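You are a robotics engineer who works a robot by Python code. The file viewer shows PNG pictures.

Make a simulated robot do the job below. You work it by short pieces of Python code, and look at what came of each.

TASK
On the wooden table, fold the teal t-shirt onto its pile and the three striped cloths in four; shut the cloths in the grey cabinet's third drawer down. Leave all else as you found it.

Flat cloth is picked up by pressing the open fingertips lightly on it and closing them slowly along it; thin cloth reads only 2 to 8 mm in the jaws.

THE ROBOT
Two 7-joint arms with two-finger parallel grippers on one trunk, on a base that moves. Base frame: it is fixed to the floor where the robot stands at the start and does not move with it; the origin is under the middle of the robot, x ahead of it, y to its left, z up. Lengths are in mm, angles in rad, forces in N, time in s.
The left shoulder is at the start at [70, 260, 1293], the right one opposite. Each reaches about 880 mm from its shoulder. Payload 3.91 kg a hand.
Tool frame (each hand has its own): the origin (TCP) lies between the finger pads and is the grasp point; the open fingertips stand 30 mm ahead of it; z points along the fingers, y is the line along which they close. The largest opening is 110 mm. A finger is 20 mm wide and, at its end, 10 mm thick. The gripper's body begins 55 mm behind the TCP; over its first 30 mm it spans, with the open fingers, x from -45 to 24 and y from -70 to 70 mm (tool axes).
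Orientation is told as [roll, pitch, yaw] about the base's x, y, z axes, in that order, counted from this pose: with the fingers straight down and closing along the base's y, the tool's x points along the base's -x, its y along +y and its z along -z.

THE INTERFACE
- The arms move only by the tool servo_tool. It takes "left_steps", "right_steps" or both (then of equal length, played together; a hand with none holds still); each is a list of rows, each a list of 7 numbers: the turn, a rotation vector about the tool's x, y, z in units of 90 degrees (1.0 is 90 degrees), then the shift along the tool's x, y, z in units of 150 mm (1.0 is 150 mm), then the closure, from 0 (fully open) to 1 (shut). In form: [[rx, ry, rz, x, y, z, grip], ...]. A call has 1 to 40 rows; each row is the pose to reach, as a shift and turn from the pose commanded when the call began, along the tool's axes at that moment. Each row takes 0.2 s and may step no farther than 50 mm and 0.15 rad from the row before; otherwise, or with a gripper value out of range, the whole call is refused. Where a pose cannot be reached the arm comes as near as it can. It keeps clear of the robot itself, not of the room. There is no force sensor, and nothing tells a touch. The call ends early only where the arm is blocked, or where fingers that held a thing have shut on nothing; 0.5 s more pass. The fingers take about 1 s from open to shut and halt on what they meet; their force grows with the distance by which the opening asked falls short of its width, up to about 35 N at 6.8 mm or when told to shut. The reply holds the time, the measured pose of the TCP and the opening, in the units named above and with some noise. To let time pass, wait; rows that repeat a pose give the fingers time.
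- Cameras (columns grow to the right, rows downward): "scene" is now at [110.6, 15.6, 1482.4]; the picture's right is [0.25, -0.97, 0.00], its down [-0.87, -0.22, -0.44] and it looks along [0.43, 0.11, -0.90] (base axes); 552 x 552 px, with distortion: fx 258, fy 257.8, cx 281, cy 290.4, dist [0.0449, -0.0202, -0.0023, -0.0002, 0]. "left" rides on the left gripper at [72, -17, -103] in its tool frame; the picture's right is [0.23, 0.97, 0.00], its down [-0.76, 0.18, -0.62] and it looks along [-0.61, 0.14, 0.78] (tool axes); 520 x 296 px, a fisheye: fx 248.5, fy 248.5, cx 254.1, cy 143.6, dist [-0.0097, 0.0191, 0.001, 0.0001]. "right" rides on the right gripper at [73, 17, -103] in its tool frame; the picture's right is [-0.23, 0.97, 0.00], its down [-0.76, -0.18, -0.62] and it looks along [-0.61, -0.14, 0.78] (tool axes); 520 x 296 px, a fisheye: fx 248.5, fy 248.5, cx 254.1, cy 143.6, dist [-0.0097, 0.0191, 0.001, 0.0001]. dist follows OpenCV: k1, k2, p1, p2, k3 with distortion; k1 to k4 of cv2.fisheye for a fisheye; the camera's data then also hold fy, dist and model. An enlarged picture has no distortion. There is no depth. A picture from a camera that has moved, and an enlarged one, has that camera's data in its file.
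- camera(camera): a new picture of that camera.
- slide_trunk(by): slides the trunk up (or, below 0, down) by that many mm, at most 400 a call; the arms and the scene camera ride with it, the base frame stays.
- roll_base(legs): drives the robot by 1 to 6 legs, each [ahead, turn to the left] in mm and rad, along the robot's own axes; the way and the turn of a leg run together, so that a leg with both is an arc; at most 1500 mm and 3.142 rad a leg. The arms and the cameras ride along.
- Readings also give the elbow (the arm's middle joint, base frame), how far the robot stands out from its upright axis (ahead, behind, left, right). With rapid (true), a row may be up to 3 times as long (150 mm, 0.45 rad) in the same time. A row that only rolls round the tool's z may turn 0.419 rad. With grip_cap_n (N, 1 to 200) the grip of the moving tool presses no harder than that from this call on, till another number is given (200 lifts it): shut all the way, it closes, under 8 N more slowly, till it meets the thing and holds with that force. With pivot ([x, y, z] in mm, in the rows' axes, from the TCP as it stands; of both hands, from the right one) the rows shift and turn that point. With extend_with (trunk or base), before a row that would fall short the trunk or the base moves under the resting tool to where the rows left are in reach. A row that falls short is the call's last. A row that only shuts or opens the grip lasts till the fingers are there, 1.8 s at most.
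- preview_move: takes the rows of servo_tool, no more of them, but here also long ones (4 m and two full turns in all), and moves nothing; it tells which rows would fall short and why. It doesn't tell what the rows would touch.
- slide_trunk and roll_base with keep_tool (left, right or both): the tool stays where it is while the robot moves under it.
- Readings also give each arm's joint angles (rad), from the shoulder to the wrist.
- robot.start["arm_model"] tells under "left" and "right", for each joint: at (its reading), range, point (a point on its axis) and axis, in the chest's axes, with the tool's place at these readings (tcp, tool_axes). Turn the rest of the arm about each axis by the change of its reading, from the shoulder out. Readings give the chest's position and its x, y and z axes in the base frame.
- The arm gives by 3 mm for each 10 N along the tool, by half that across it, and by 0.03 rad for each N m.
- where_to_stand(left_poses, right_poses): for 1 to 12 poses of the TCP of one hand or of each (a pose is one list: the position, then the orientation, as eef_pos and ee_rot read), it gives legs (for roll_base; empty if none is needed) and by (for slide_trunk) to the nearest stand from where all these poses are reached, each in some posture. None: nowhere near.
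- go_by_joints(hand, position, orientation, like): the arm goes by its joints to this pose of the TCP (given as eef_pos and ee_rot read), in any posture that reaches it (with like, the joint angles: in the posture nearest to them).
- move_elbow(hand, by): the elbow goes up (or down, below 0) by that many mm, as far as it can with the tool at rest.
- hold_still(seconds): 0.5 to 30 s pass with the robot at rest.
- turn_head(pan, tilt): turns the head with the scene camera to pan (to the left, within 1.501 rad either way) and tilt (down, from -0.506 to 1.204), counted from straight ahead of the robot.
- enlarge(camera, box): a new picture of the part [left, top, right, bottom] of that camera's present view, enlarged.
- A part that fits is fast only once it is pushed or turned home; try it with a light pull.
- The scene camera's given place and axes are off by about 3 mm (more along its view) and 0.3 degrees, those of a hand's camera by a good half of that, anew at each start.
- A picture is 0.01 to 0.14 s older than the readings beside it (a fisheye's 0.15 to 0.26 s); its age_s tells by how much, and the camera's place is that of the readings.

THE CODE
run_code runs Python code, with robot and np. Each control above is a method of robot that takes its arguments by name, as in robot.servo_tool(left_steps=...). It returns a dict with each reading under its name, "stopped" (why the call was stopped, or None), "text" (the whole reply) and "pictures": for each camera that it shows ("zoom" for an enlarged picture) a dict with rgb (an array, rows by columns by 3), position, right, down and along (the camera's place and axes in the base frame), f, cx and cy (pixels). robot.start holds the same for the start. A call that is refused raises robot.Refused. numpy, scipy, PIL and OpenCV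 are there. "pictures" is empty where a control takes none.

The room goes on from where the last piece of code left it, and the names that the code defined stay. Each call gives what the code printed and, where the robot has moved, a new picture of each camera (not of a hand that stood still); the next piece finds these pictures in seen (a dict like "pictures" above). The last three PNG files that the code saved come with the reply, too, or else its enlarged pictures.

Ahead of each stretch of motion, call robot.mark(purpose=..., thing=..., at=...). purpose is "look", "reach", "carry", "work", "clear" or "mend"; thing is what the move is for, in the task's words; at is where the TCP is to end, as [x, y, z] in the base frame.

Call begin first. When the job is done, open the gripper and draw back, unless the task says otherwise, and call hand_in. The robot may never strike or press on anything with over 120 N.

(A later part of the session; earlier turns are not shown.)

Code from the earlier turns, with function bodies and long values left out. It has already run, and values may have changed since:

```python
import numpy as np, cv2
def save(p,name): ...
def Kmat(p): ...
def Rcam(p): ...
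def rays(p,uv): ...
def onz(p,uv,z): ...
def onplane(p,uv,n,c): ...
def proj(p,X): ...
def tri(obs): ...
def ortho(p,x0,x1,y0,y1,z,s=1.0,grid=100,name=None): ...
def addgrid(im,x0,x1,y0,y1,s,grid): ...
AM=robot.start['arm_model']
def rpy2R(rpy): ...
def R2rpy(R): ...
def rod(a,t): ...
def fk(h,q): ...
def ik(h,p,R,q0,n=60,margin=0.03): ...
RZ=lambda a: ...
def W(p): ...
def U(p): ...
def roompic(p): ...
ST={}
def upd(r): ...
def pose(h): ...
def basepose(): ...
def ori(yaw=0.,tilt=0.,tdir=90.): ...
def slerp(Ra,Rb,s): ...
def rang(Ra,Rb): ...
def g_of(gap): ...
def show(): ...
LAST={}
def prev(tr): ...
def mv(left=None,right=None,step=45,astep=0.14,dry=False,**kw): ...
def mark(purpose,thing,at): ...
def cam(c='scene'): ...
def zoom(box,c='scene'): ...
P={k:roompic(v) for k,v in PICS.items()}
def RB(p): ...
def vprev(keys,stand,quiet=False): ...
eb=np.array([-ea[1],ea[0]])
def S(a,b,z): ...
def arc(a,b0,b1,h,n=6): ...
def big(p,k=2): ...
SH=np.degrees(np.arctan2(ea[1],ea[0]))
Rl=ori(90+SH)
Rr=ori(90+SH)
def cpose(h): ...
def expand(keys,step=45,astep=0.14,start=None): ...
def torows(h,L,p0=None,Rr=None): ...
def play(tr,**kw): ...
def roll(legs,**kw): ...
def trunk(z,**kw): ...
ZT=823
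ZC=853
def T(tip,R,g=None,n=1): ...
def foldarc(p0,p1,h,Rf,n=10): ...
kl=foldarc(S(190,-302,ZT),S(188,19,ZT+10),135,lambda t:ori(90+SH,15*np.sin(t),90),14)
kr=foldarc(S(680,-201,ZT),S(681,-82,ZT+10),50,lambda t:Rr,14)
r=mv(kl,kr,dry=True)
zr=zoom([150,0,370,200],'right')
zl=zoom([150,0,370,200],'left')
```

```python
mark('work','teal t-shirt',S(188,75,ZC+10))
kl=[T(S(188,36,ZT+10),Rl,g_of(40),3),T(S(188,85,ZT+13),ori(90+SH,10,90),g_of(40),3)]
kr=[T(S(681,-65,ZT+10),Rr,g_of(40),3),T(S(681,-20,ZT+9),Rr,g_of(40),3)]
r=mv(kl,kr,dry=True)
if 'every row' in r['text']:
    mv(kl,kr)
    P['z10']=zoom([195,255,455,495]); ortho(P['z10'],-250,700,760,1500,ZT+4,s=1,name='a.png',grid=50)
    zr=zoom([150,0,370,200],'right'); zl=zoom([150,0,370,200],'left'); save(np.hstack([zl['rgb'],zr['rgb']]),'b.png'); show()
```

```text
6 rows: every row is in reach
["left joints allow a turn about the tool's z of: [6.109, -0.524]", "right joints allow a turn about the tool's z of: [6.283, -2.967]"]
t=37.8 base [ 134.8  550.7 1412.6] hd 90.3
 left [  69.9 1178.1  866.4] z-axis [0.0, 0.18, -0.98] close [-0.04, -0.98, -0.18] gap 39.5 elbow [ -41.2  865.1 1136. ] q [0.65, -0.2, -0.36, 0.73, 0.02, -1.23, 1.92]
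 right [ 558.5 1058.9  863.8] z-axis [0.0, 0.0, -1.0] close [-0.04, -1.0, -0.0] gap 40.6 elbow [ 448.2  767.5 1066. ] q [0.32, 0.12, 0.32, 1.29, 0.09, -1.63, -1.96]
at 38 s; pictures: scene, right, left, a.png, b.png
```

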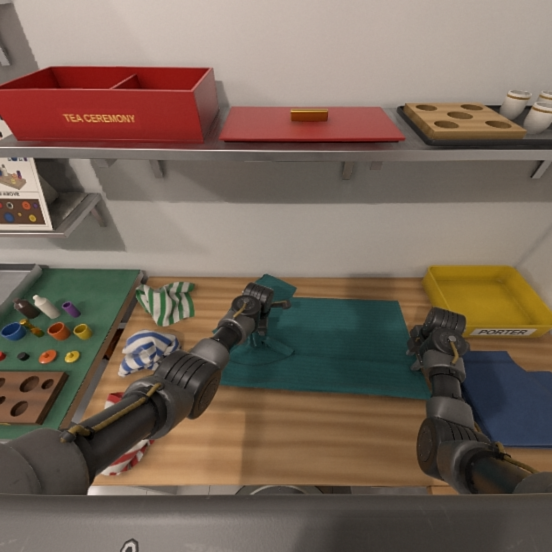

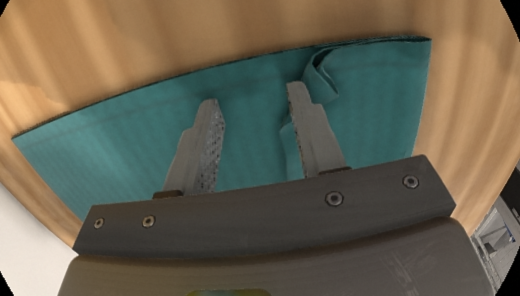

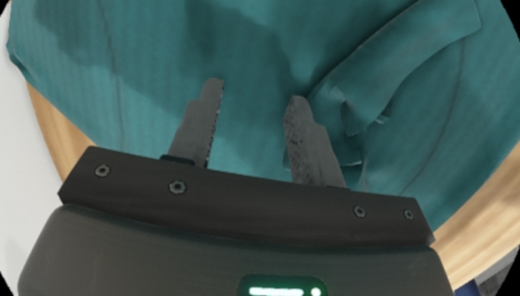

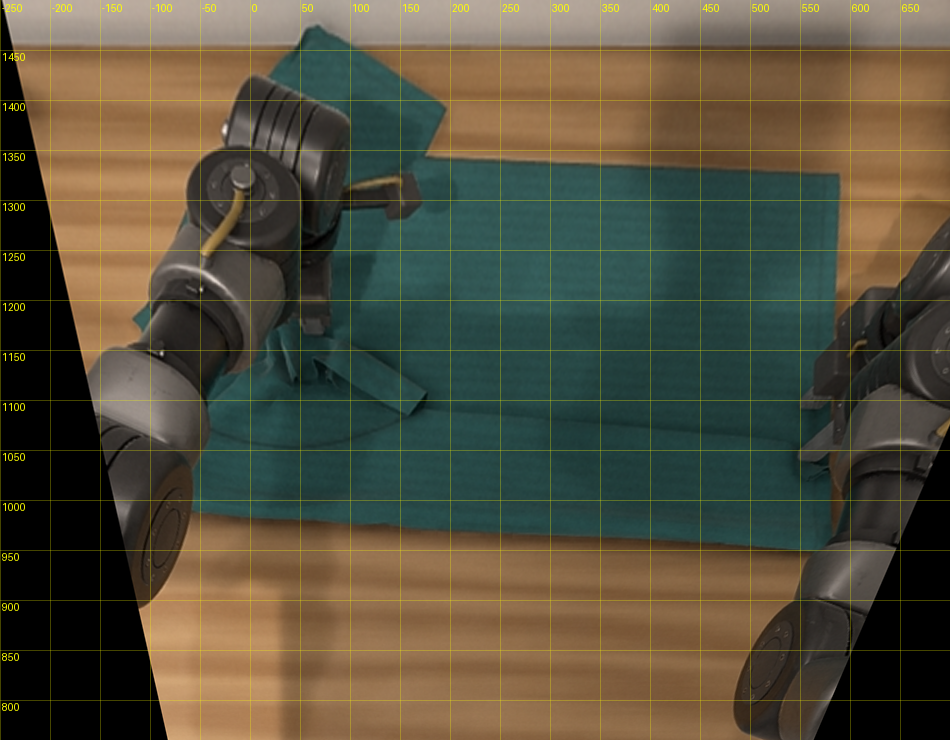

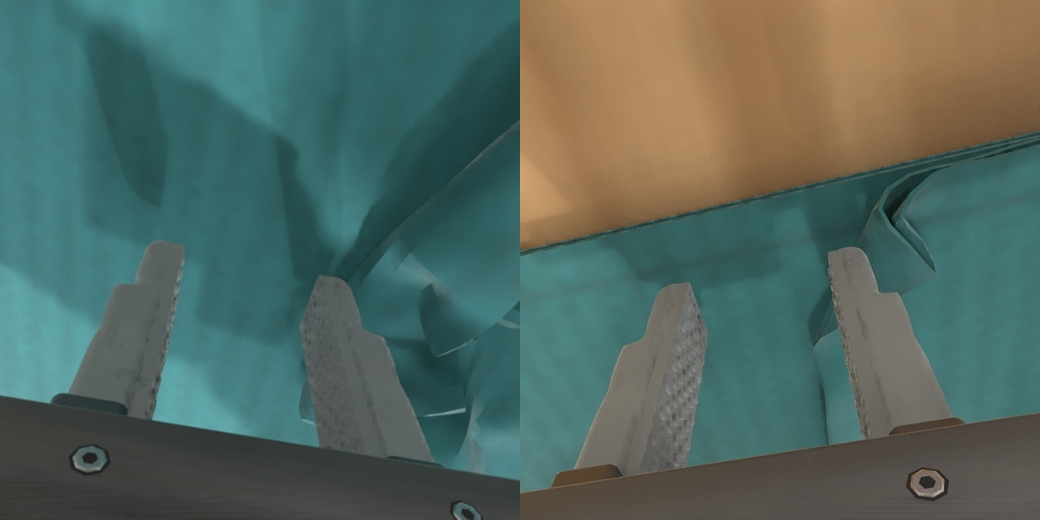

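```python
mark('clear','teal t-shirt',S(188,150,ZC+70))
kl=[T(S(184,130,ZT+19),ori(90+SH,24,90),None,3),T(S(186,135,ZT+80),ori(90+SH,24,90),None,2)]
kr=[T(S(690,5,ZT+8),Rr,None,3),T(S(685,30,ZT+60),ori(90+SH,10,90),None,2)]
r=mv(kl,kr,dry=True)
if 'every row' in r['text']:
    mv(kl,kr)
    P['z10']=zoom([195,255,455,495]); ortho(P['z10'],-250,700,760,1500,ZT+4,s=1,name='a.png',grid=50); show()
c,hd=basepose(); hdd=np.degrees(hd)
for x in (-80,-130,-200):
    L=[(RB([300,-330,760]),ori(hdd-90+90),1.0),(RB([x,-330,720]),ori(hdd-90+90),1.0)]+[(RB([x,y,720]),ori(hdd-90+90),1.0) for y in range(-300,-1,15)]
    r=robot.preview_move(right_steps=torows('right',L)); print(x,r['text'][:200])
```

```text
5 rows: every row is in reach
["left joints allow a turn about the tool's z of: [6.283, -0.698]", "right joints allow a turn about the tool's z of: [6.283, -2.967]"]
t=39.2 base [ 134.9  551.5 1412.6] hd 90.3
 left [  69.3 1221.9  930.8] z-axis [0.0, 0.41, -0.91] close [-0.04, -0.91, -0.41] gap 39.5 elbow [ -60.2  861.7 1128.1] q [0.63, -0.14, -0.47, 0.97, 0.07, -1.21, 1.95]
 right [ 564.  1103.6  913.2] z-axis [0.0, 0.17, -0.98] close [-0.04, -0.98, -0.17] gap 40.6 elbow [ 438.6  786.6 1073. ] q [0.38, 0.09, 0.4, 1.38, 0.05, -1.6, -1.99]
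-80 right hand would fall short: row 13, 14, 15, 16, 17, 18, 19, 20, 21, 22 (row 13: the arm would meet the robot's body; short by 4.0 mm and 0.0 rad; no clear posture reaches the last pose from here; it 
-130 right hand would fall short: row 14, 15, 16, 17, 18, 19, 20, 21, 22 (row 14: the arm would meet the robot's body; short by 18.0 mm and 0.0 rad; no clear posture reaches the last pose from here; it doe
-200 right hand would fall short: row 15, 16, 17, 18, 19, 20, 21, 22 (row 15: the arm would meet the robot's body; short by 18.0 mm and 0.0 rad; no clear posture reaches the last pose from here; it does wi
at 39 s; pictures: scene, right, left, a.png
```

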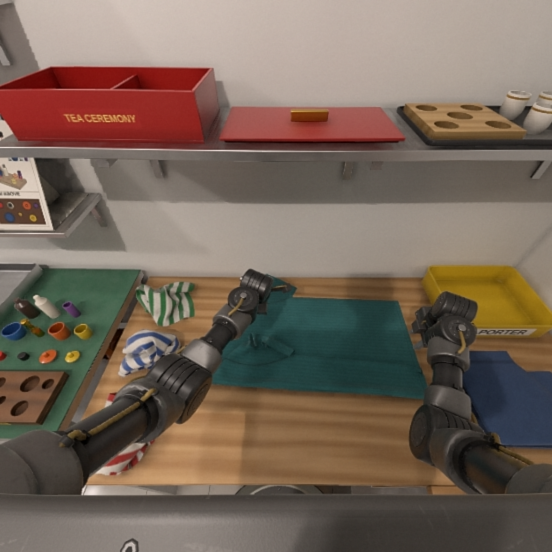

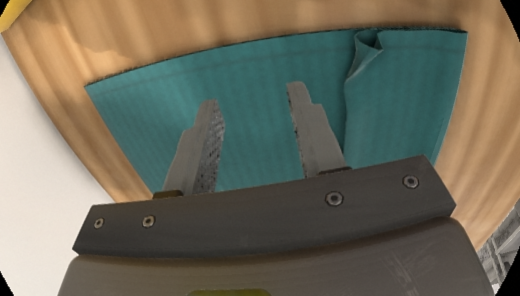

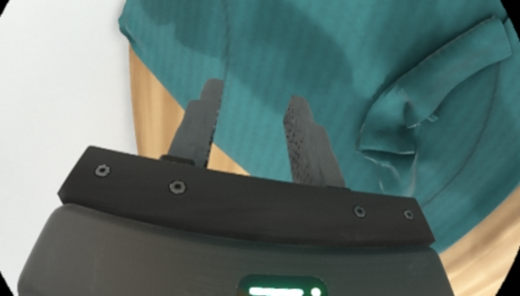

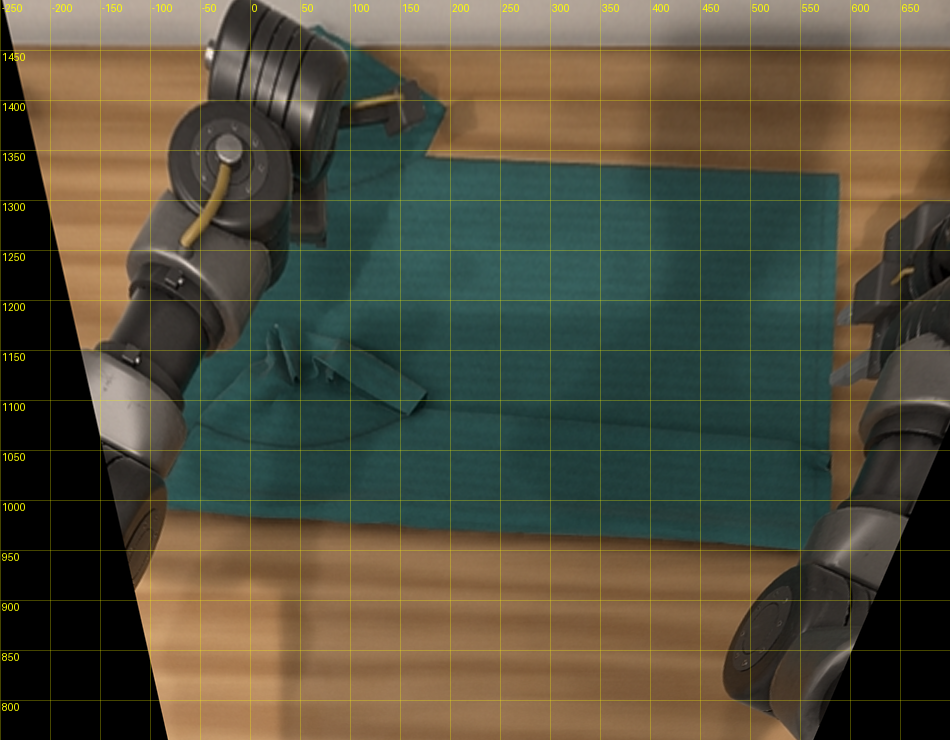

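```python
def farkeys(tl,tr_):
    kl=[T(S(185,278,ZT+40),Rl),T(S(185,278,ZT),Rl)]+foldarc(S(185,260,ZT),S(183,52,ZT+14),95,lambda t:ori(90+SH,tl*np.sin(t),90),6)+[T(S(183,-50,ZT+14),Rl)]
    kr=[T(S(680,219,ZT+40),Rr),T(S(680,219,ZT),Rr)]+foldarc(S(680,201,ZT),S(681,98,ZT+10),48,lambda t:ori(90+SH,tr_*np.sin(t),90),6)+[T(S(681,20,ZT+10),Rr)]
    return {'left':kl,'right':kr}
for st in ((142,690,84.5,1320),(142,690,84.5,1345),(145,700,82,1360),(140,680,85,1300)):
    vprev(farkeys(20,10),st)
```

```text
(142, 690, 84.5, 1320) left hand : row 9 (row 9: joint 6 at its end (1 is at the shoulder); short by 75.0 mm and 0.0 rad
(142, 690, 84.5, 1345) every row is in reach
(145, 700, 82, 1360) every row is in reach
(140, 680, 85, 1300) left hand : row 7, 8, 9 (row 7: joint 6 at its end (1 is at the shoulder); short by 30.0 mm and 0.087 rad | right hand : row 9 (row 9: joint 6 at its end (1 is at the shoulder); short by 35.0 mm and 0.0 rad
at 39 s; pictures: scene
```

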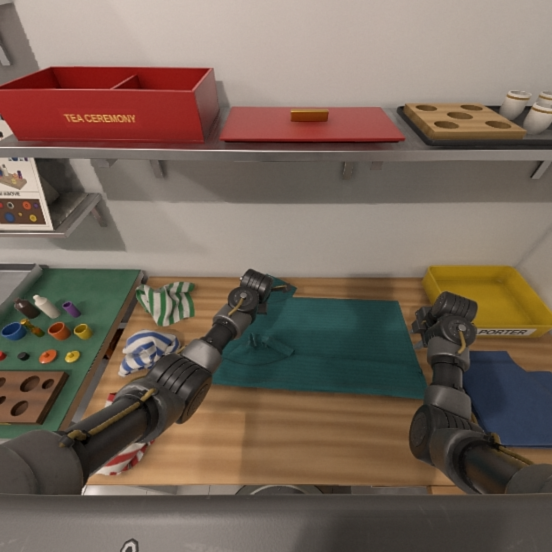

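```python
mark('reach','teal t-shirt',S(185,278,ZC))
roll([[145,np.radians(-8.3)]]); show()
kl=[T(S(185,276,ZT+85),Rl,g_of(40))]; kr=[T(S(680,217,ZT+85),Rr,g_of(40))]
r=mv(kl,kr,dry=True)
if 'every row' in r['text']:
    mv(kl,kr); trunk(1355); show()
    for h in ('left','right'):
        pc=cam(h); p,R=pose(h); ortho(pc,p[0]-120,p[0]+120,p[1]-120,p[1]+120,ZT+3,s=2,name=h+'.png',grid=50)
    print(S(185,276,0),S(680,217,0))
```

```text
t=41.3 base [ 143.7  694.9 1412.7] hd 81.9
 left [ 176.8 1368.6  931.7] z-axis [0.06, 0.41, -0.91] close [-0.17, -0.9, -0.41] gap 39.5 elbow [  -3.2 1032.  1128. ] q [0.63, -0.14, -0.47, 0.97, 0.07, -1.21, 1.95]
 right [ 649.1 1179.6  914.5] z-axis [0.03, 0.17, -0.98] close [-0.18, -0.97, -0.17] gap 40.6 elbow [ 479.9  885.6 1074. ] q [0.38, 0.09, 0.4, 1.38, 0.05, -1.6, -1.99]
4 rows: every row is in reach
off left [ 0.3  1.7 -1.3] 0.005
["left joints allow a turn about the tool's z of: [5.585, -1.92]", "right joints allow a turn about the tool's z of: [5.934, -2.269]"]
t=44.2 base [ 144.2  696.1 1355.8] hd 81.9
 left [  76.1 1376.1  880.3] z-axis [0.0, -0.0, -1.0] close [-0.05, -1.0, 0.0] gap 39.5 elbow [ -16.9 1082.5 1115. ] q [0.8, -0.11, -0.11, 0.72, -0.04, -1.52, 1.86]
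 right [ 568.5 1296.3  880. ] z-axis [-0.0, 0.0, -1.0] close [-0.04, -1.0, -0.0] gap 40.6 elbow [ 484.1  997.8 1098. ] q [0.74, 0.08, 0.09, 0.84, 0.06, -1.58, -1.85]
[  76.1 1375.3    0. ] [ 568.2 1295.6    0. ]
at 44 s; pictures: scene, right, left, left.png, right.png
```

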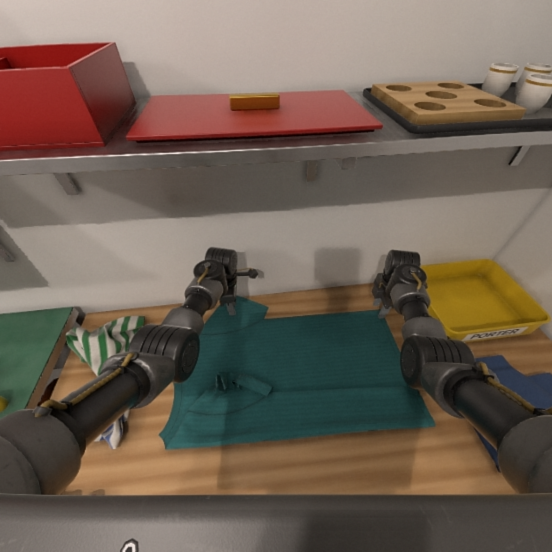

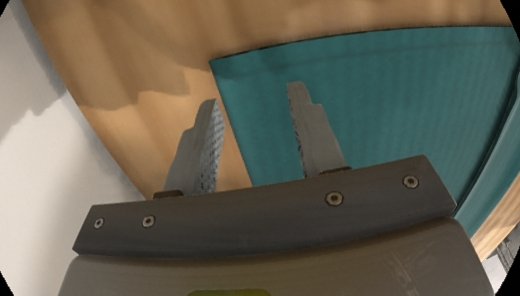

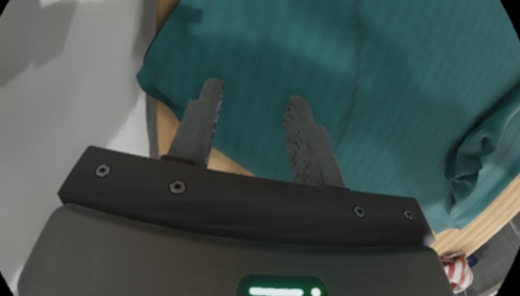

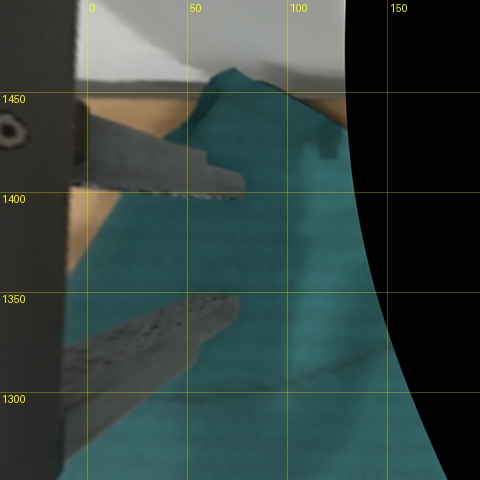

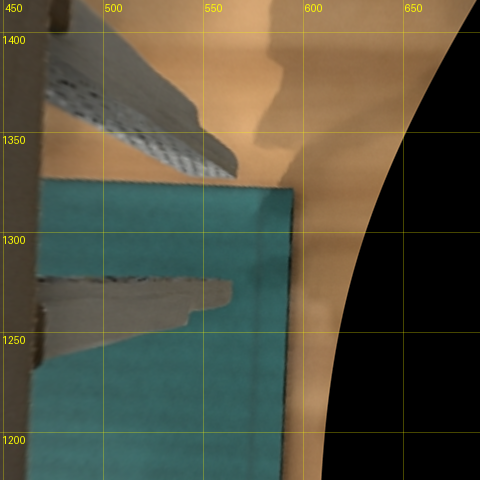

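```python
def pinch_keys(tip,R,shift,gap=40,zc=None,n=8):
    """descend onto tip (u,v), close while moving by shift (2-vector)"""
    z=(ZT-2.5) if zc is None else zc
    p=np.r_[tip[:2],z]; q=p+np.r_[shift[:2],0]
    return [T(p+[0,0,9],R,g_of(gap)),T(p,R,g_of(gap),2),T(q,R,1.0,n),T(q,R,1.0,2)]
def hz(name='h.png',box=(150,0,370,200)):
    zr=zoom(box,'right'); zl=zoom(box,'left'); save(np.hstack([zl['rgb'],zr['rgb']]),name)
def go(kl=None,kr=None,**kw):
    keys={h:k for h,k in (('left',kl),('right',kr)) if k is not None}
    tr=expand(keys,kw.pop('step',45),kw.pop('astep',0.14))
    n=len(next(iter(tr.values()))); k=max(1,int(np.ceil(n/40))); idx=list(range(n-1,-1,-k))[::-1]
    t=robot.preview_move(**{h+'_steps':torows(h,[tr[h][i] for i in idx]) for h in tr})['text']
    if 'every row is in reach' not in t:
        raise RuntimeError('NOT MOVED (%d rows): '%n+t[:900])
    if not play(tr,**kw): show(); raise RuntimeError('move ended early')
mark('work','teal t-shirt',S(185,254,ZC))
go(pinch_keys(S(185,272,0),Rl,-18*eb),pinch_keys([578,1294],Rr,-18*eb)); show(); hz()
```

```text
off right [0.2 0.5 2. ] 0.008
["left joints allow a turn about the tool's z of: [5.76, -2.094]", "right joints allow a turn about the tool's z of: [5.934, -2.269]"]
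t=47.0 base [ 144.1  695.3 1355.9] hd 81.9
 left [  75.8 1353.7  852.3] z-axis [-0.0, 0.01, -1.0] close [-0.03, -1.0, -0.01] gap 3.8 elbow [ -19.9 1061.6 1092. ] q [0.71, -0.11, -0.13, 0.79, -0.01, -1.51, 1.86]
 right [ 577.4 1276.5  852.5] z-axis [0.0, -0.0, -1.0] close [-0.04, -1.0, 0.0] gap 3.8 elbow [ 487.4  982.9 1084. ] q [0.69, 0.09, 0.11, 0.84, 0.03, -1.54, -1.86]
at 47 s; pictures: scene, right, left, h.png
```

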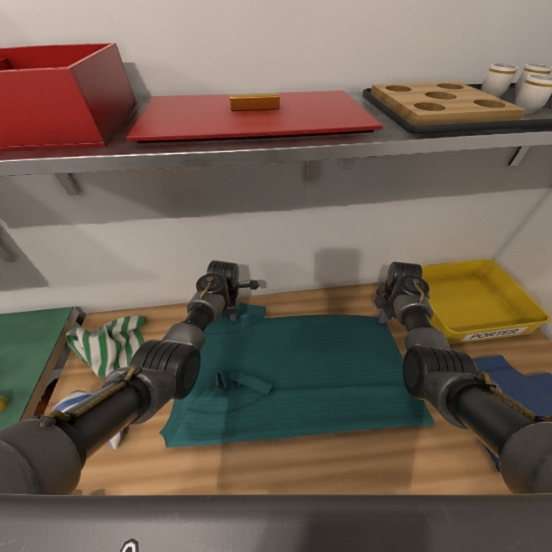

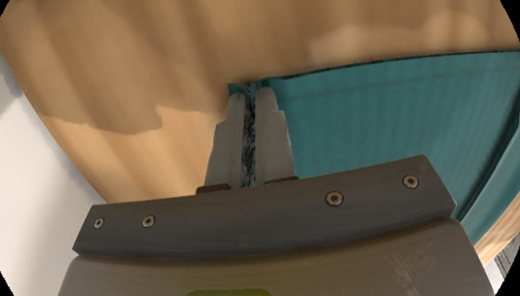

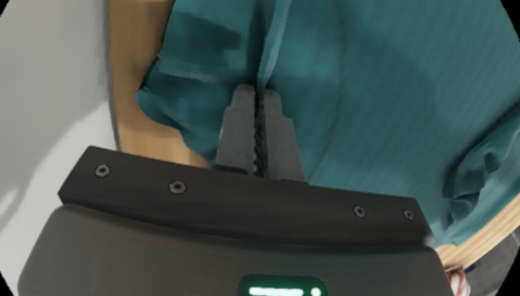

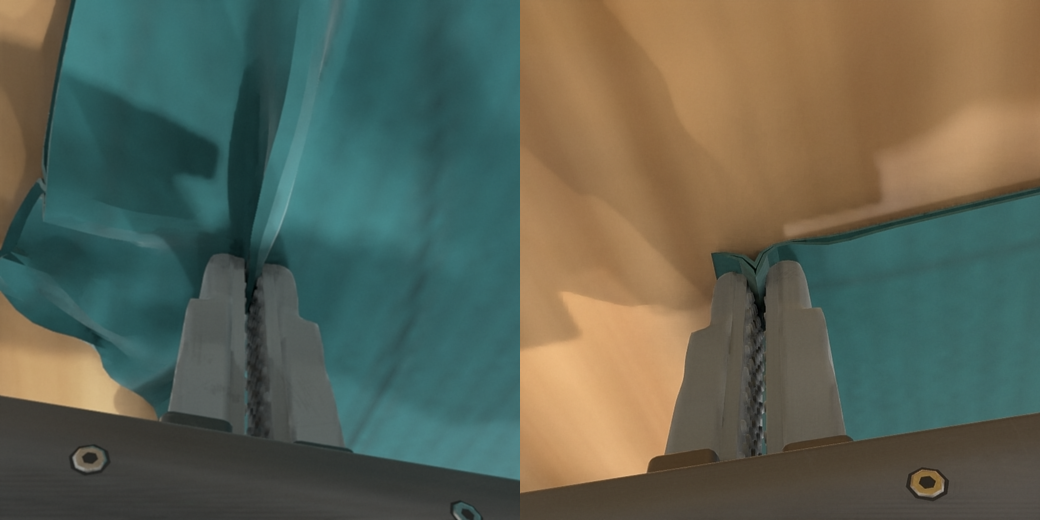

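```python
kl=foldarc([75.8,1353.7,ZT],[65.5,1152,ZT+15],88,lambda t:ori(90+SH,18*np.sin(t),90),12)
kr=foldarc([577.4,1276.5,ZT],[573.5,1173,ZT+10],45,lambda t:ori(90+SH,8*np.sin(t),90),12)
mark('work','teal t-shirt',kl[-1][0])
go(kl,kr); show(); hz()
def top(x0,x1,y0,y1,z=None,s=1.0,name='a.png',grid=50):
    z=ZT+4 if z is None else z
    p=cam(); uv=proj(p,[[x0,y0,z],[x1,y0,z],[x0,y1,z],[x1,y1,z]]); uv=np.clip(uv,0,552)
    a=uv.min(0); b=uv.max(0); w=min(552,max(max(b-a)+8,92)); c=np.clip((a+b)/2,w/2,552-w/2)
    q=zoom([c[0]-w/2,c[1]-w/2,c[0]+w/2,c[1]+w/2]); LAST['top']=q
    return ortho(q,x0,x1,y0,y1,z,s=s,name=name,grid=grid)
top(-200,700,880,1400);
```

```text
["left joints allow a turn about the tool's z of: [1.571, -1.571]", "right joints allow a turn about the tool's z of: [1.571, -2.094]"]
t=50.0 base [ 144.   695.8 1355.3] hd 81.9
 left [  66.1 1152.2  867.7] z-axis [-0.0, -0.0, -1.0] close [-0.04, -1.0, 0.0] gap 3.8 elbow [-71.2 884.1 986. ] q [0.15, -0.03, -0.35, 1.75, 0.08, -1.91, 1.94]
 right [ 574.2 1173.   863.9] z-axis [0.0, -0.0, -1.0] close [-0.04, -1.0, 0.0] gap 3.8 elbow [ 468.4  883.7 1013. ] q [0.36, 0.08, 0.2, 1.44, -0.02, -1.8, -1.87]
at 51 s; pictures: scene, right, left, h.png, a.png
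```

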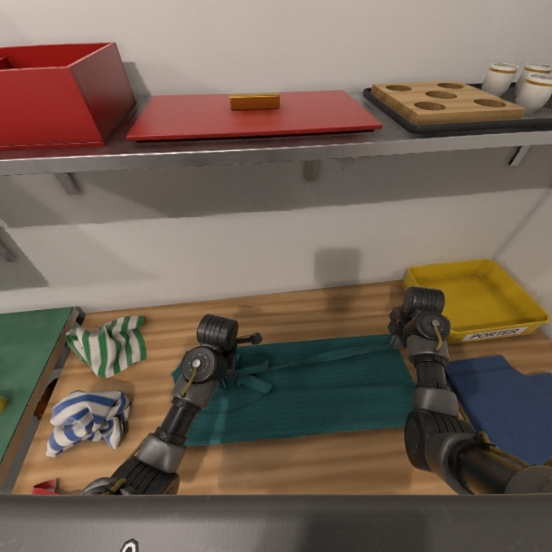

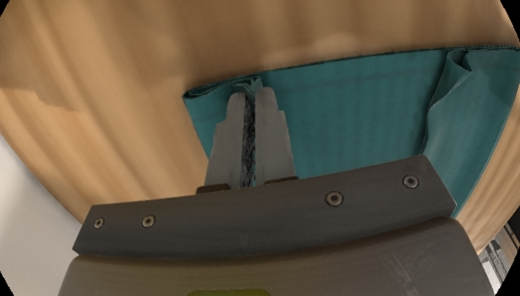

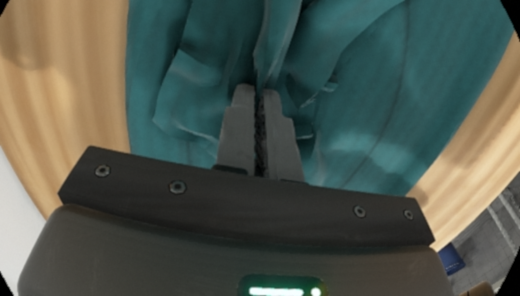

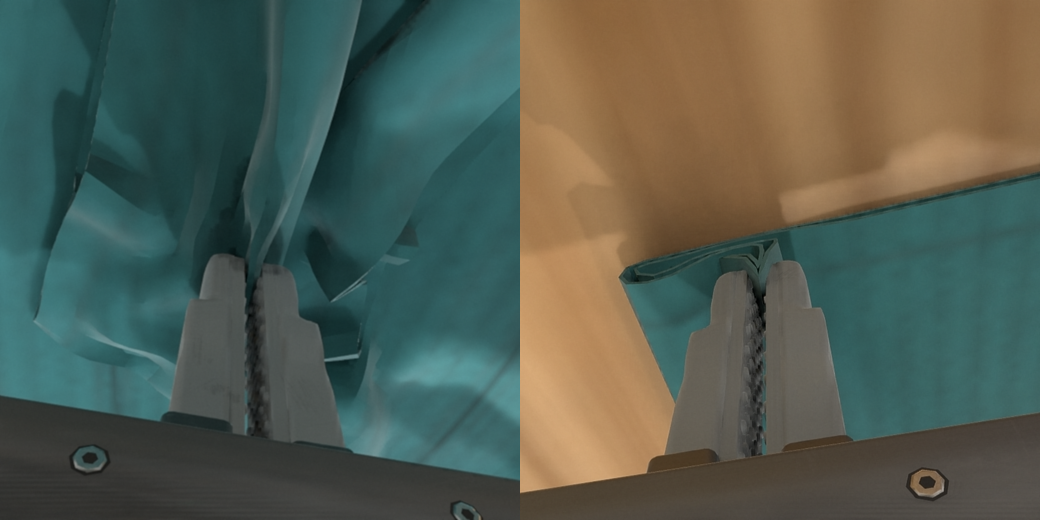

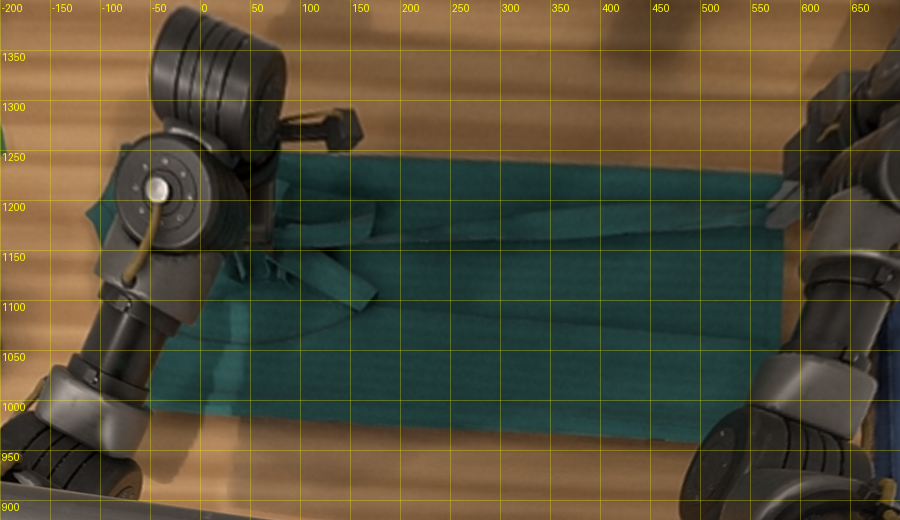

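```python
kl=[T([65,1135,ZT+14],Rl,g_of(40),3),T([62,1040,ZT+13],Rl,None,5),T([60,1035,ZT+70],ori(90+SH,20,90),None,2)]
kr=[T([573,1156,ZT+9],Rr,g_of(40),3),T([571,1075,ZT+8],Rr,None,5),T([571,1070,ZT+70],ori(90+SH,20,90),None,2)]
mark('work','teal t-shirt',kl[-1][0])
go(kl,kr); show(); top(-200,700,880,1400);
```

```text
off left [ 2.3  0.1 -0.1] 0.007
["left joints allow a turn about the tool's z of: [2.443, -0.175]", "right joints allow a turn about the tool's z of: [1.745, -0.175]"]
t=53.3 base [ 144.9  696.2 1355.2] hd 81.9
 left [  62.3 1024.9  921.1] z-axis [-0.0, 0.35, -0.94] close [-0.04, -0.94, -0.35] gap 40.2 elbow [-203.4  842.2  991. ] q [0.01, 0.34, -0.84, 2.3, -0.22, -1.88, 2.76]
 right [ 572.  1059.9  921.6] z-axis [-0.0, 0.34, -0.94] close [-0.04, -0.94, -0.34] gap 39.9 elbow [366.6 793.3 984. ] q [0.08, -0.18, 0.55, 2.09, 0.09, -1.81, -2.33]
at 53 s; pictures: scene, right, left, a.png
```

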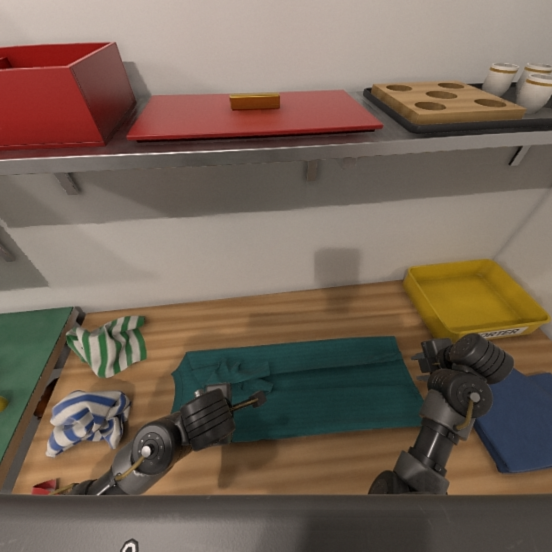

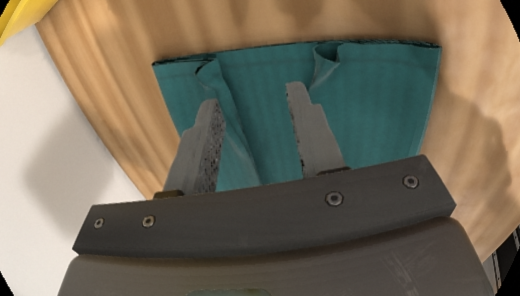

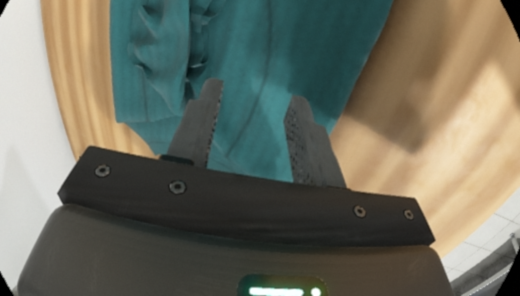

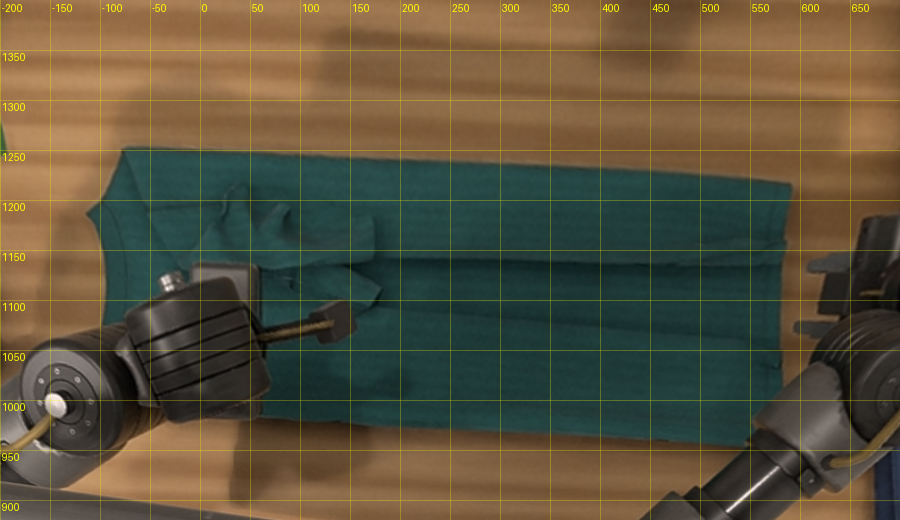

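```python
R0s=ori(SH)
def halfkeys(hap=235,tl=(45,35),tr_=(45,15),n=10):
    L0=np.array([-42,1234,ZT]); L1=np.array([488,1203,ZT+22]); Q0=np.array([-60,1009,ZT]); Q1=np.array([492,972,ZT+22])
    kl=[];kr=[]
    for s in np.linspace(0,1,n+1)[1:]:
        h=hap*min(1,(1-abs(2*s-1))*1.12)
        w=np.sin(np.pi*s)
        kl.append(T(L0+(L1-L0)*s+[0,0,h],ori(SH,max(tl[0]*w,tl[1]*s),90-45*s)))
        kr.append(T(Q0+(Q1-Q0)*s+[0,0,h],ori(SH,max(tr_[0]*w,tr_[1]*s),90)))
    return kl,kr
pl=[T([-60,1234,ZT+50],R0s),T([-60,1234,ZT],R0s)]; pr=[T([-78,1009,ZT+50],R0s),T([-78,1009,ZT],R0s)]
kl,kr=halfkeys()
c,hd=basepose()
for zt in (1355,1390,1425):
    st=(c[0],c[1],np.degrees(hd),zt)
    vprev({'left':pl+kl},st); vprev({'right':pr+kr},st); vprev({'left':pl+kl,'right':pr+kr},st)
```

```text
(np.float64(144.87561722841446), np.float64(696.1783575583817), np.float64(81.94537498332824), 1355) left hand : row 1, 2, 10, 12 (row 1: the arm would meet the robot's body; short by 44.0 mm and 0.279 rad
(np.float64(144.87561722841446), np.float64(696.1783575583817), np.float64(81.94537498332824), 1355) right hand : row 1, 2, 3, 4, 5, 6, 7, 8, 9, 10, 11, 12 (row 1: the arm would meet the robot's body; short by 445.0 mm and 1.1 rad
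(np.float64(144.87561722841446), np.float64(696.1783575583817), np.float64(81.94537498332824), 1355) left hand : row 1, 2, 10, 12 (row 1: the arm would meet the robot's body; short by 43.0 mm and 0.279 rad | right hand : row 1, 2, 3, 4, 5, 6, 7, 8, 9, 10, 11, 12 (row 1: the arm would meet the robot's body; short by 445.0 mm and 1.1 rad
(np.float64(144.87561722841446), np.float64(696.1783575583817), np.float64(81.94537498332824), 1390) left hand : row 10, 12 (row 10: the arm would meet the robot's body; short by 20.0 mm and 0.035 rad
(np.float64(144.87561722841446), np.float64(696.1783575583817), np.float64(81.94537498332824), 1390) right hand : row 1, 2, 3, 4, 5, 6, 7, 8, 9, 10, 11, 12 (row 1: the arm would meet the robot's body; short by 442.0 mm and 1.082 rad
(np.float64(144.87561722841446), np.float64(696.1783575583817), np.float64(81.94537498332824), 1390) left hand : row 10, 12 (row 10: the arm would meet the robot's body; short by 20.0 mm and 0.035 rad | right hand : row 1, 2, 3, 4, 5, 6, 7, 8, 9, 10, 11, 12 (row 1: the arm would meet the robot's body; short by 442.0 mm and 1.082 rad
(np.float64(144.87561722841446), np.float64(696.1783575583817), np.float64(81.94537498332824), 1425) left hand : row 10, 11, 12 (row 10: the arm would meet the robot's body; short by 11.0 mm and 0.017 rad
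(np.float64(144.87561722841446), np.float64(696.1783575583817), np.float64(81.94537498332824), 1425) right hand : row 1, 2, 3, 4, 5, 6, 7, 8, 9, 10, 11, 12 (row 1: the arm would meet the robot's body; short by 437.0 mm and 1.065 rad
(np.float64(144.87561722841446), np.float64(696.1783575583817), np.float64(81.94537498332824), 1425) left hand : row 10, 11, 12 (row 10: the arm would meet the robot's body; short by 11.0 mm and 0.017 rad | right hand : row 1, 2, 3, 4, 5, 6, 7, 8, 9, 10, 11, 12 (row 1: the arm would meet the robot's body; short by 437.0 mm and 1.065 rad
at 53 s; pictures: scene
```

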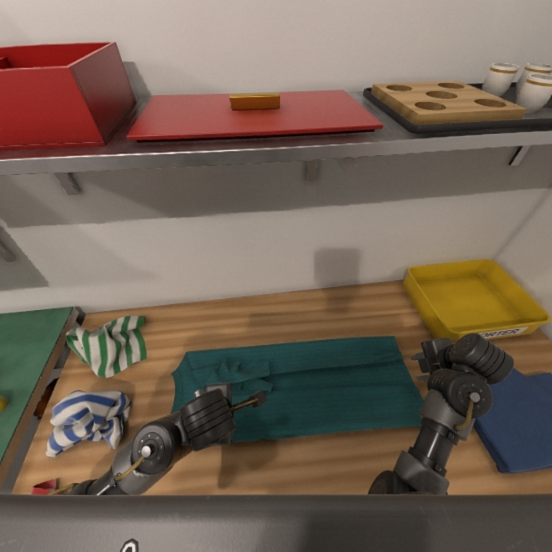

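```python
def halfkeys(hap=170,tl=25,tr_=25,n=12,el=10,er=10):
    L0=np.array([-42,1234,ZT]); L1=np.array([488,1203,ZT+22]); Q0=np.array([-60,1009,ZT]); Q1=np.array([492,972,ZT+22])
    kl=[];kr=[]
    for s in np.linspace(0,1,n+1)[1:]:
        d=540*min(s,1-s); h=hap*np.tanh(1.15*d/hap)/np.tanh(1.15*270/hap); w=h/hap
        kl.append(T(L0+(L1-L0)*s+[0,0,h],ori(SH,max(tl*w,el*s),90)))
        kr.append(T(Q0+(Q1-Q0)*s+[0,0,h],ori(SH,max(tr_*w,er*s),90)))
    return kl,kr
dz=55
pl=[T([0,1200,ZT+110],ori(SH+60,25,90)),T([-60,1234,ZT+90],ori(SH,20,90)),T([-60,1234,ZT+30],R0s),T([-60,1234,ZT],R0s)]
pr=[T([400,1060,ZT+100],ori(SH+60,35,90)),T([100,1009,ZT+70],ori(SH,25,110)),T([-78,1009,ZT+30],R0s),T([-78,1009,ZT],R0s)]
for zt in (1400,1425):
  for t_ in (20,35):
    kl,kr=halfkeys(tl=t_,tr_=t_)
    st=(round(c[0]),round(c[1]),round(np.degrees(hd)),zt)
    vprev({'left':pl+kl,'right':pr+kr},st)
```

```text
(145, 696, 82, 1400) left hand : row 12, 13, 14, 15, 16 (row 12: the arm would meet the robot's body; short by 23.0 mm and 0.017 rad | right hand : row 1, 2, 3, 4, 5, 6, 7, 8, 9, 10, 11, 12, 13, 14, 15, 16 (row 1: the arm would meet the robot's body; short by 32.0 mm and 0.105 rad
(145, 696, 82, 1400) left hand : row 13, 14, 15, 16 (row 13: the arm would meet the robot's body; short by 24.0 mm and 0.035 rad | right hand : row 1, 2, 3, 4, 5, 6, 7, 8, 9, 10, 11, 12, 13, 14, 15, 16 (row 1: the arm would meet the robot's body; short by 32.0 mm and 0.105 rad
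(145, 696, 82, 1425) left hand : row 12, 13, 14, 15, 16 (row 12: the arm would meet the robot's body; short by 23.0 mm and 0.017 rad | right hand : row 1, 2, 3, 4, 5, 6, 7 (row 1: the arm would meet the robot's body; short by 65.0 mm and 0.209 rad
(145, 696, 82, 1425) left hand : row 13, 14, 15, 16 (row 13: the arm would meet the robot's body; short by 19.0 mm and 0.035 rad | right hand : row 1, 2, 3, 4, 5, 6 (row 1: the arm would meet the robot's body; short by 65.0 mm and 0.209 rad
at 53 s; pictures: scene
```

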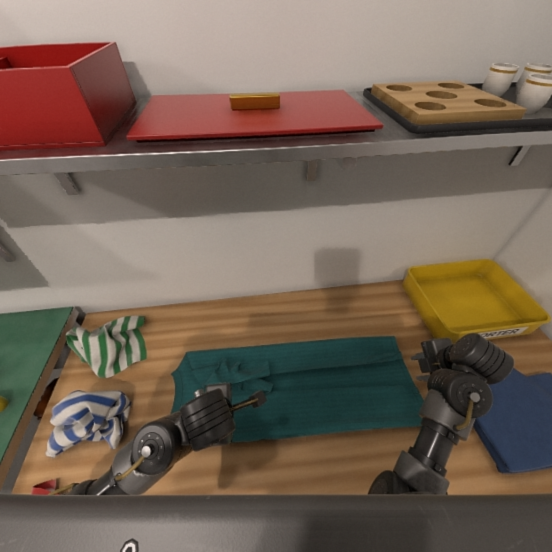

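```python
kin2=r'''
def tochest(p,R,stand=None):
    if stand is None:
        c,hd=basepose()
    else: c=np.array([stand[0],stand[1],stand[3]],float); hd=np.radians(stand[2])
    return RZ(-hd)@(np.asarray(p,float)-c), RZ(-hd)@R
def fromchest(P_,stand=None):
    if stand is None: c,hd=basepose()
    else: c=np.array([stand[0],stand[1],stand[3]],float); hd=np.radians(stand[2])
    return np.asarray(P_)@RZ(hd).T+c
def sols(h,p,R,stand=None,ntry=60,seed=0):
    pc,Rc=tochest(p,R,stand); rng=np.random.default_rng(seed); rg=np.array(AM[h]['range']); out=[]
    for i in range(ntry):
        q0=np.array([rng.uniform(-0.3,1.5),rng.uniform(-0.1,1.4),rng.uniform(-1.8,1.8),rng.uniform(0.6,2.2),rng.uniform(-1,1),rng.uniform(-1.8,-0.3),rng.uniform(-2.8,2.8)])
        q,e,a=ik(h,pc,Rc,q0)
        if e<1.5 and a<0.01: out.append((q,fk(h,q)[2][3]))
    out.sort(key=lambda s:(s[1][1] if h=='left' else -s[1][1]))
    res=[]
    for s in out:
        if not res or np.linalg.norm(s[1]-res[-1][1])>35: res.append(s)
    return res
def psols(h,k,stand=None,**kw):
    S_=sols(h,k[0],k[1],stand,**kw)
    for q,e in S_: print('  ',h,np.round(q,2).tolist(),'elbow chest',e,'room',fromchest(e,stand))
    return S_
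'''
exec(kin2)
st=(145,696,82,1400)
print('R start'); psols('right',T([-78,1009,ZT],R0s),st)
print('L start'); psols('left',T([-60,1234,ZT],R0s),st)
print('R apex'); psols('right',T([215,990,ZT+170],ori(SH,20,90)),st);
```

```text
R start
L start
   left [1.41, -0.27, 2.54, 1.39, 0.56, 0.0, -2.67] elbow chest [430.6 175.  -82.5] room [  31.6 1146.7 1317.5]
   left [0.42, -0.02, -0.2, 1.17, 1.44, -1.64, -1.15] elbow chest [ 250.9  247.4 -333.4] room [ -65.   978.9 1066.6]
   left [0.27, -0.01, 0.19, 1.39, -0.55, -1.68, 0.46] elbow chest [ 202.   263.8 -355.8] room [ -88.2  932.7 1044.2]
   left [0.37, 0.01, 0.3, 1.25, -1.21, -1.67, 1.02] elbow chest [ 233.5  274.8 -342.2] room [ -94.6  965.4 1057.8]
   left [0.67, 0.45, -0.78, 1.17, -1.44, -0.81, 2.0] elbow chest [ 304.9  406.4 -259.8] room [-215.  1054.5 1140.2]
   left [1.07, 0.54, -1.7, 1.29, -1.07, -0.3, 2.37] elbow chest [ 365.8  429.4 -167. ] room [-229.3 1118.  1233. ]
   left [0.89, 0.54, -1.31, 1.24, -1.24, -0.49, 2.21] elbow chest [ 338.7  429.4 -207.7] room [-233.1 1091.2 1192.3]
R apex
at 53 s; pictures: none, as the robot has not moved
```

```python
print('trousers',tri([(P['z5'],(384,193)),(P['z3'],(288,197))]),tri([(P['z5'],(116,64)),(P['z3'],(71,141))]))
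def best(h,k,stand):
    S_=sols(h,k[0],k[1],stand,ntry=25)
    S_=[s for s in S_ if abs(s[0][2])<1.5]
    if not S_: return None
    return min(S_,key=lambda s:abs(s[0][4])+2*max(0,-0.15-s[0][1]))[0]
for st in ((140,685,42,1340),(140,685,48,1340),(140,685,55,1340)):
    print(st)
    for nm,h,k in [('Lhem','left',T([570,1198,ZT],R0s)),('Rhem','right',T([560,972,ZT],R0s)),('Lend','left',T([300,1212,ZT+20],R0s)),('Rend','right',T([290,988,ZT+20],R0s)),('Rend t','right',T([290,988,ZT+20],ori(SH,30,140))),
                   ('Ltop','left',T([700,1192,ZT+300],ori(SH,55,30))),('Rtop','right',T([690,967,ZT+300],ori(SH,55,45)))]:
        q=best(h,k,st); print('  ',nm,tochest(k[0],k[1],st)[0],None if q is None else np.round(q,2).tolist())
```

```text
trousers (array([949.6, 831.1, 853. ]), [1.7, 1.7]) (array([ 663.2, 1075.5,  867.9]), [1.4, 1.4])
(140, 685, 42, 1340)
   Lhem [ 662.8   93.5 -487. ] [0.92, -0.18, -0.2, 0.43, -0.24, -1.35, 1.3]
   Rhem [ 504.2  -67.8 -487. ] [0.36, -0.12, -0.5, 1.43, 0.3, -1.82, -0.57]
   Lend [ 471.5  284.6 -467. ] [0.21, 0.12, -0.14, 1.75, 0.38, -1.97, 0.56]
   Rend [ 314.2  124.8 -467. ] [0.19, -0.27, -1.0, 1.57, 0.05, -1.9, 0.18]
   Rend t [ 316.3  109.9 -471. ] [0.61, 0.05, -1.2, 1.66, -1.26, -0.73, 1.85]
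   Ltop [ 731.4    7.2 -199.8] [0.84, -0.07, -0.59, 1.43, -0.1, -1.28, 1.56]
   Rtop [ 572.9 -159.7 -199.8] [0.47, 0.17, -0.42, 2.21, -0.14, -1.68, -0.19]
(140, 685, 48, 1340)
   Lhem [ 669.    23.7 -487. ] None
   Rhem [ 494.3 -120.1 -487. ] [0.3, -0.05, -0.42, 1.55, 0.28, -1.85, -0.54]
   Lend [ 498.7  233.7 -467. ] [0.27, 0.03, -0.16, 1.66, 0.22, -1.93, 0.64]
   Rend [ 325.5   91.3 -467. ] [0.17, -0.22, -0.93, 1.65, 0.01, -1.93, 0.25]
   Rend t [ 326.1   76.3 -471. ] [-0.13, -0.37, -0.58, 1.81, 0.79, -1.68, -0.95]
   Ltop [ 728.1  -69.3 -199.8] [0.91, -0.16, -0.66, 1.28, -0.16, -1.19, 1.63]
   Rtop [ 553.  -218.7 -199.8] [0.43, 0.29, -0.39, 2.3, -0.03, -1.72, -0.2]
(140, 685, 55, 1340)
   Lhem [ 666.9  -58.  -487. ] None
   Rhem [ 476.  -179.4 -487. ] [0.24, 0.03, -0.36, 1.66, 0.36, -1.89, -0.57]
   Lend [ 523.5  171.2 -467. ] [0.36, -0.03, -0.28, 1.54, 0.23, -1.89, 0.63]
   Rend [ 334.2   50.9 -467. ] [0.13, -0.16, -0.84, 1.74, -0.02, -1.95, 0.31]
   Rend t [ 332.9   36.  -471. ] [-0.19, -0.37, -0.44, 1.91, 0.59, -1.67, -0.8]
   Ltop [ 714.2 -157.5 -199.8] [0.9, -0.37, -0.61, 1.09, 0.05, -1.09, 1.31]
   Rtop [ 522.3 -284.5 -199.8] [0.33, 0.36, -0.26, 2.4, -0.01, -1.76, -0.22]
at 53 s; pictures: none, as the robot has not moved
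```

```python
mark('reach','teal t-shirt',[570,1198,ZC])
trunk(1375)
roll([[-14,np.radians(-38)]]); show()
RL=ori(SH,27,90); RR=ori(SH,18,90)
kl=[T([430,1120,ZT+90],ori(SH+40,30,60)),T([572,1198,ZT+45],RL)]
kr=[T([660,860,ZT+110],ori(SH+30,35,65)),T([560,974,ZT+45],RR)]
mv(kl,kr,dry=True)
top(-200,700,880,1400);
```

```text
t=57.4 base [ 137.5  683.7 1375.2] hd 43.9
 left [275.1 993.4 940.7] z-axis [0.21, 0.27, -0.94] close [-0.61, -0.71, -0.34] gap 40.2 elbow [ -46.1 1009.6 1011. ] q [0.01, 0.34, -0.83, 2.3, -0.23, -1.88, 2.76]
 right [698.8 706.9 941.8] z-axis [0.21, 0.27, -0.94] close [-0.61, -0.71, -0.34] gap 39.9 elbow [ 379.   602.5 1000. ] q [0.05, -0.13, 0.45, 2.09, 0.25, -1.81, -2.37]
11 rows: right hand would fall short: row 11 (row 11: the arm would meet the robot's body; short by 11.0 mm and 0.052 rad; another posture of the arm reaches the last pose; with extend_with the robot looks for a place from which the rows are in reach)
at 57 s; pictures: scene, right, left, a.png
```

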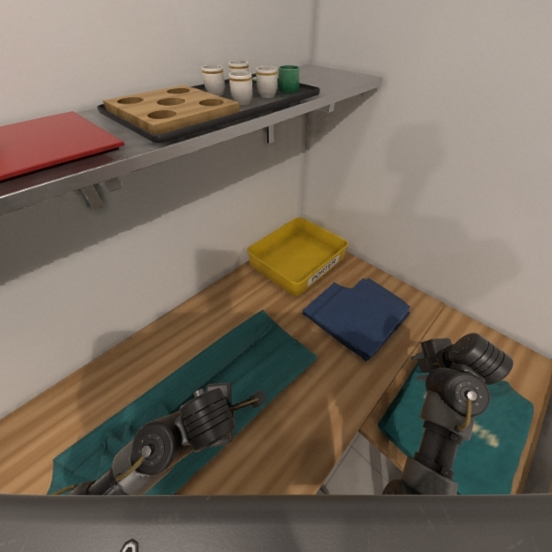

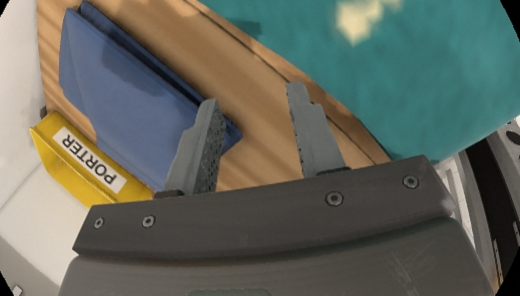

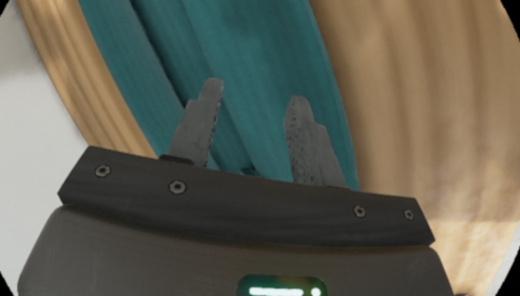

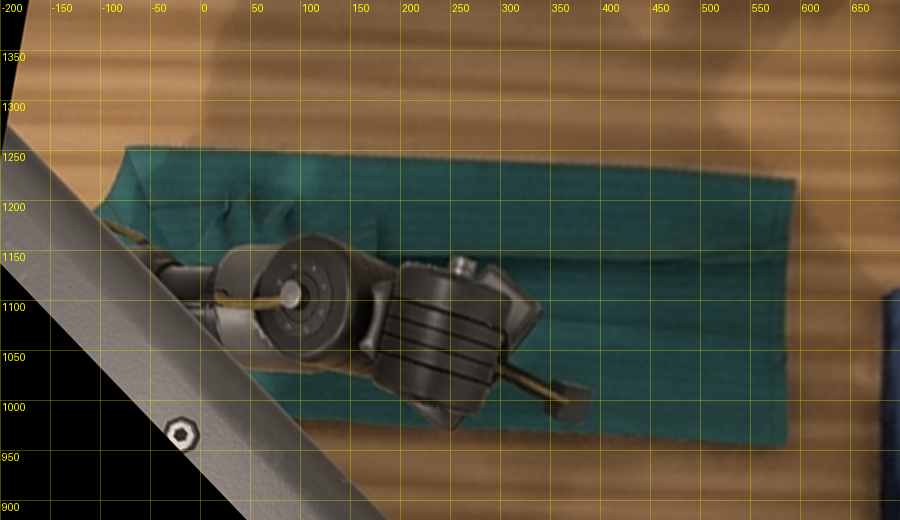

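```python
RL=ori(SH,25,90); RR=ori(SH,25,90)
kl=[T([430,1120,ZT+90],ori(SH+40,30,60)),T([563,1208,ZT+30],RL)]
kr=[T([660,860,ZT+110],ori(SH+30,35,65)),T([556,982,ZT+30],RR)]
go(kl,kr); show()
def htop(h,c=None,r=120,z=None,s=2):
    pc=cam(h); p,R=pose(h); c=(p+30*R[:,2]) if c is None else c; LAST[h]=pc
    return ortho(pc,c[0]-r,c[0]+r,c[1]-r,c[1]+r,ZT+3 if z is None else z,s=s,grid=50)
save(np.hstack([htop('left'),htop('right')]),'a.png')
```

```text
Traceback (most recent call last):
  File "code39", line 5, in <module>
    go(kl,kr); show()
    ~~^^^^^^^
  File "code31", line 15, in go
    raise RuntimeError('NOT MOVED (%d rows): '%n+t[:900])
RuntimeError: NOT MOVED (11 rows): right hand would fall short: row 8, 9, 10, 11 (row 8: the arm would meet the robot's body; short by 29.0 mm and 0.105 rad; another posture of the arm reaches the last pose; with extend_with the robot looks for a place from which the rows are in reach)
at 57 s; pictures: scene
```

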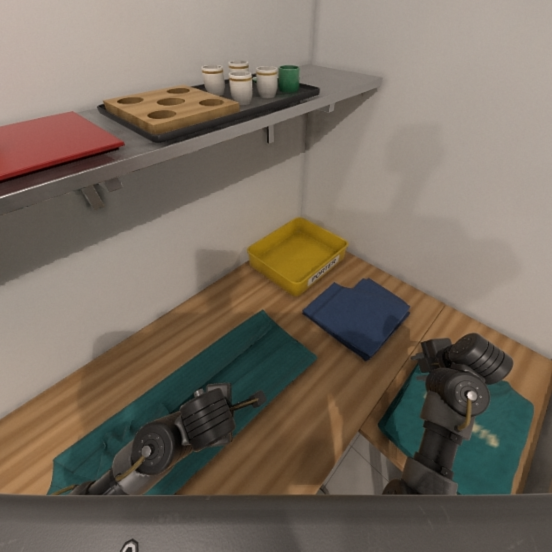

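```python
kR=T([556,982,ZT+45],RR)
S_=psols('right',kR)
def jpath(h,q1,n=8):
    q0=np.array(ST[h+'_joint angles'])
    for s in np.linspace(0,1,n+1):
        x,R,P_,A=fk(h,q0+(q1-q0)*s); print('   tip',fromchest(x+30*R[:,2]),'elbow',fromchest(P_[3]))
```

```text
right [0.2, -0.37, -0.14, 1.63, 1.12, -1.49, -1.73] elbow chest [ 170.1 -118.7 -337.7] room [ 342.4  716.1 1037.5]
   right [0.12, -0.32, -0.12, 1.7, 0.5, -1.51, -1.16] elbow chest [ 143.2 -137.3 -351.6] room [ 335.9  684.  1023.6]
   right [0.19, -0.26, 0.16, 1.64, -1.06, -1.49, 0.15] elbow chest [ 169.1 -167.  -354.4] room [ 375.2  680.6 1020.8]
   right [0.39, 0.13, -0.38, 1.58, -1.38, -1.12, 1.05] elbow chest [ 238.6 -299.2 -337.8] room [ 516.8  633.5 1037.4]
   right [0.45, 0.22, -0.56, 1.6, -1.31, -1.03, 1.17] elbow chest [ 256.7 -328.5 -323.3] room [ 550.2  624.9 1051.9]
   right [1.45, 0.25, -2.37, 1.71, -0.36, -0.45, 2.1] elbow chest [ 436.8 -331.8  -66.1] room [ 682.4  747.3 1309.1]
   right [0.46, 0.24, -0.58, 1.6, -1.3, -1.01, 1.18] elbow chest [ 259.5 -332.4 -320.9] room [ 554.9  624.  1054.3]
   right [0.63, 0.37, -0.92, 1.63, -1.15, -0.85, 1.37] elbow chest [ 297.5 -373.  -282.1] room [ 610.5  621.1 1093.1]
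   right [1.18, 0.42, -1.86, 1.69, -0.69, -0.55, 1.82] elbow chest [ 396.8 -387.2 -145.4] room [ 691.9  679.7 1229.8]
   right [0.74, 0.42, -1.13, 1.64, -1.06, -0.77, 1.48] elbow chest [ 321.  -388.1 -254.4] room [ 637.9  626.4 1120.8]
   right [1.09, 0.44, -1.72, 1.68, -0.77, -0.58, 1.75] elbow chest [ 382.8 -394.1 -168.2] room [ 686.6  665.  1207. ]
   right [0.91, 0.45, -1.42, 1.66, -0.92, -0.67, 1.61] elbow chest [ 352.5 -397.6 -213.1] room [ 667.2  641.4 1162.1]
at 57 s; pictures: none, as the robot has not moved
```

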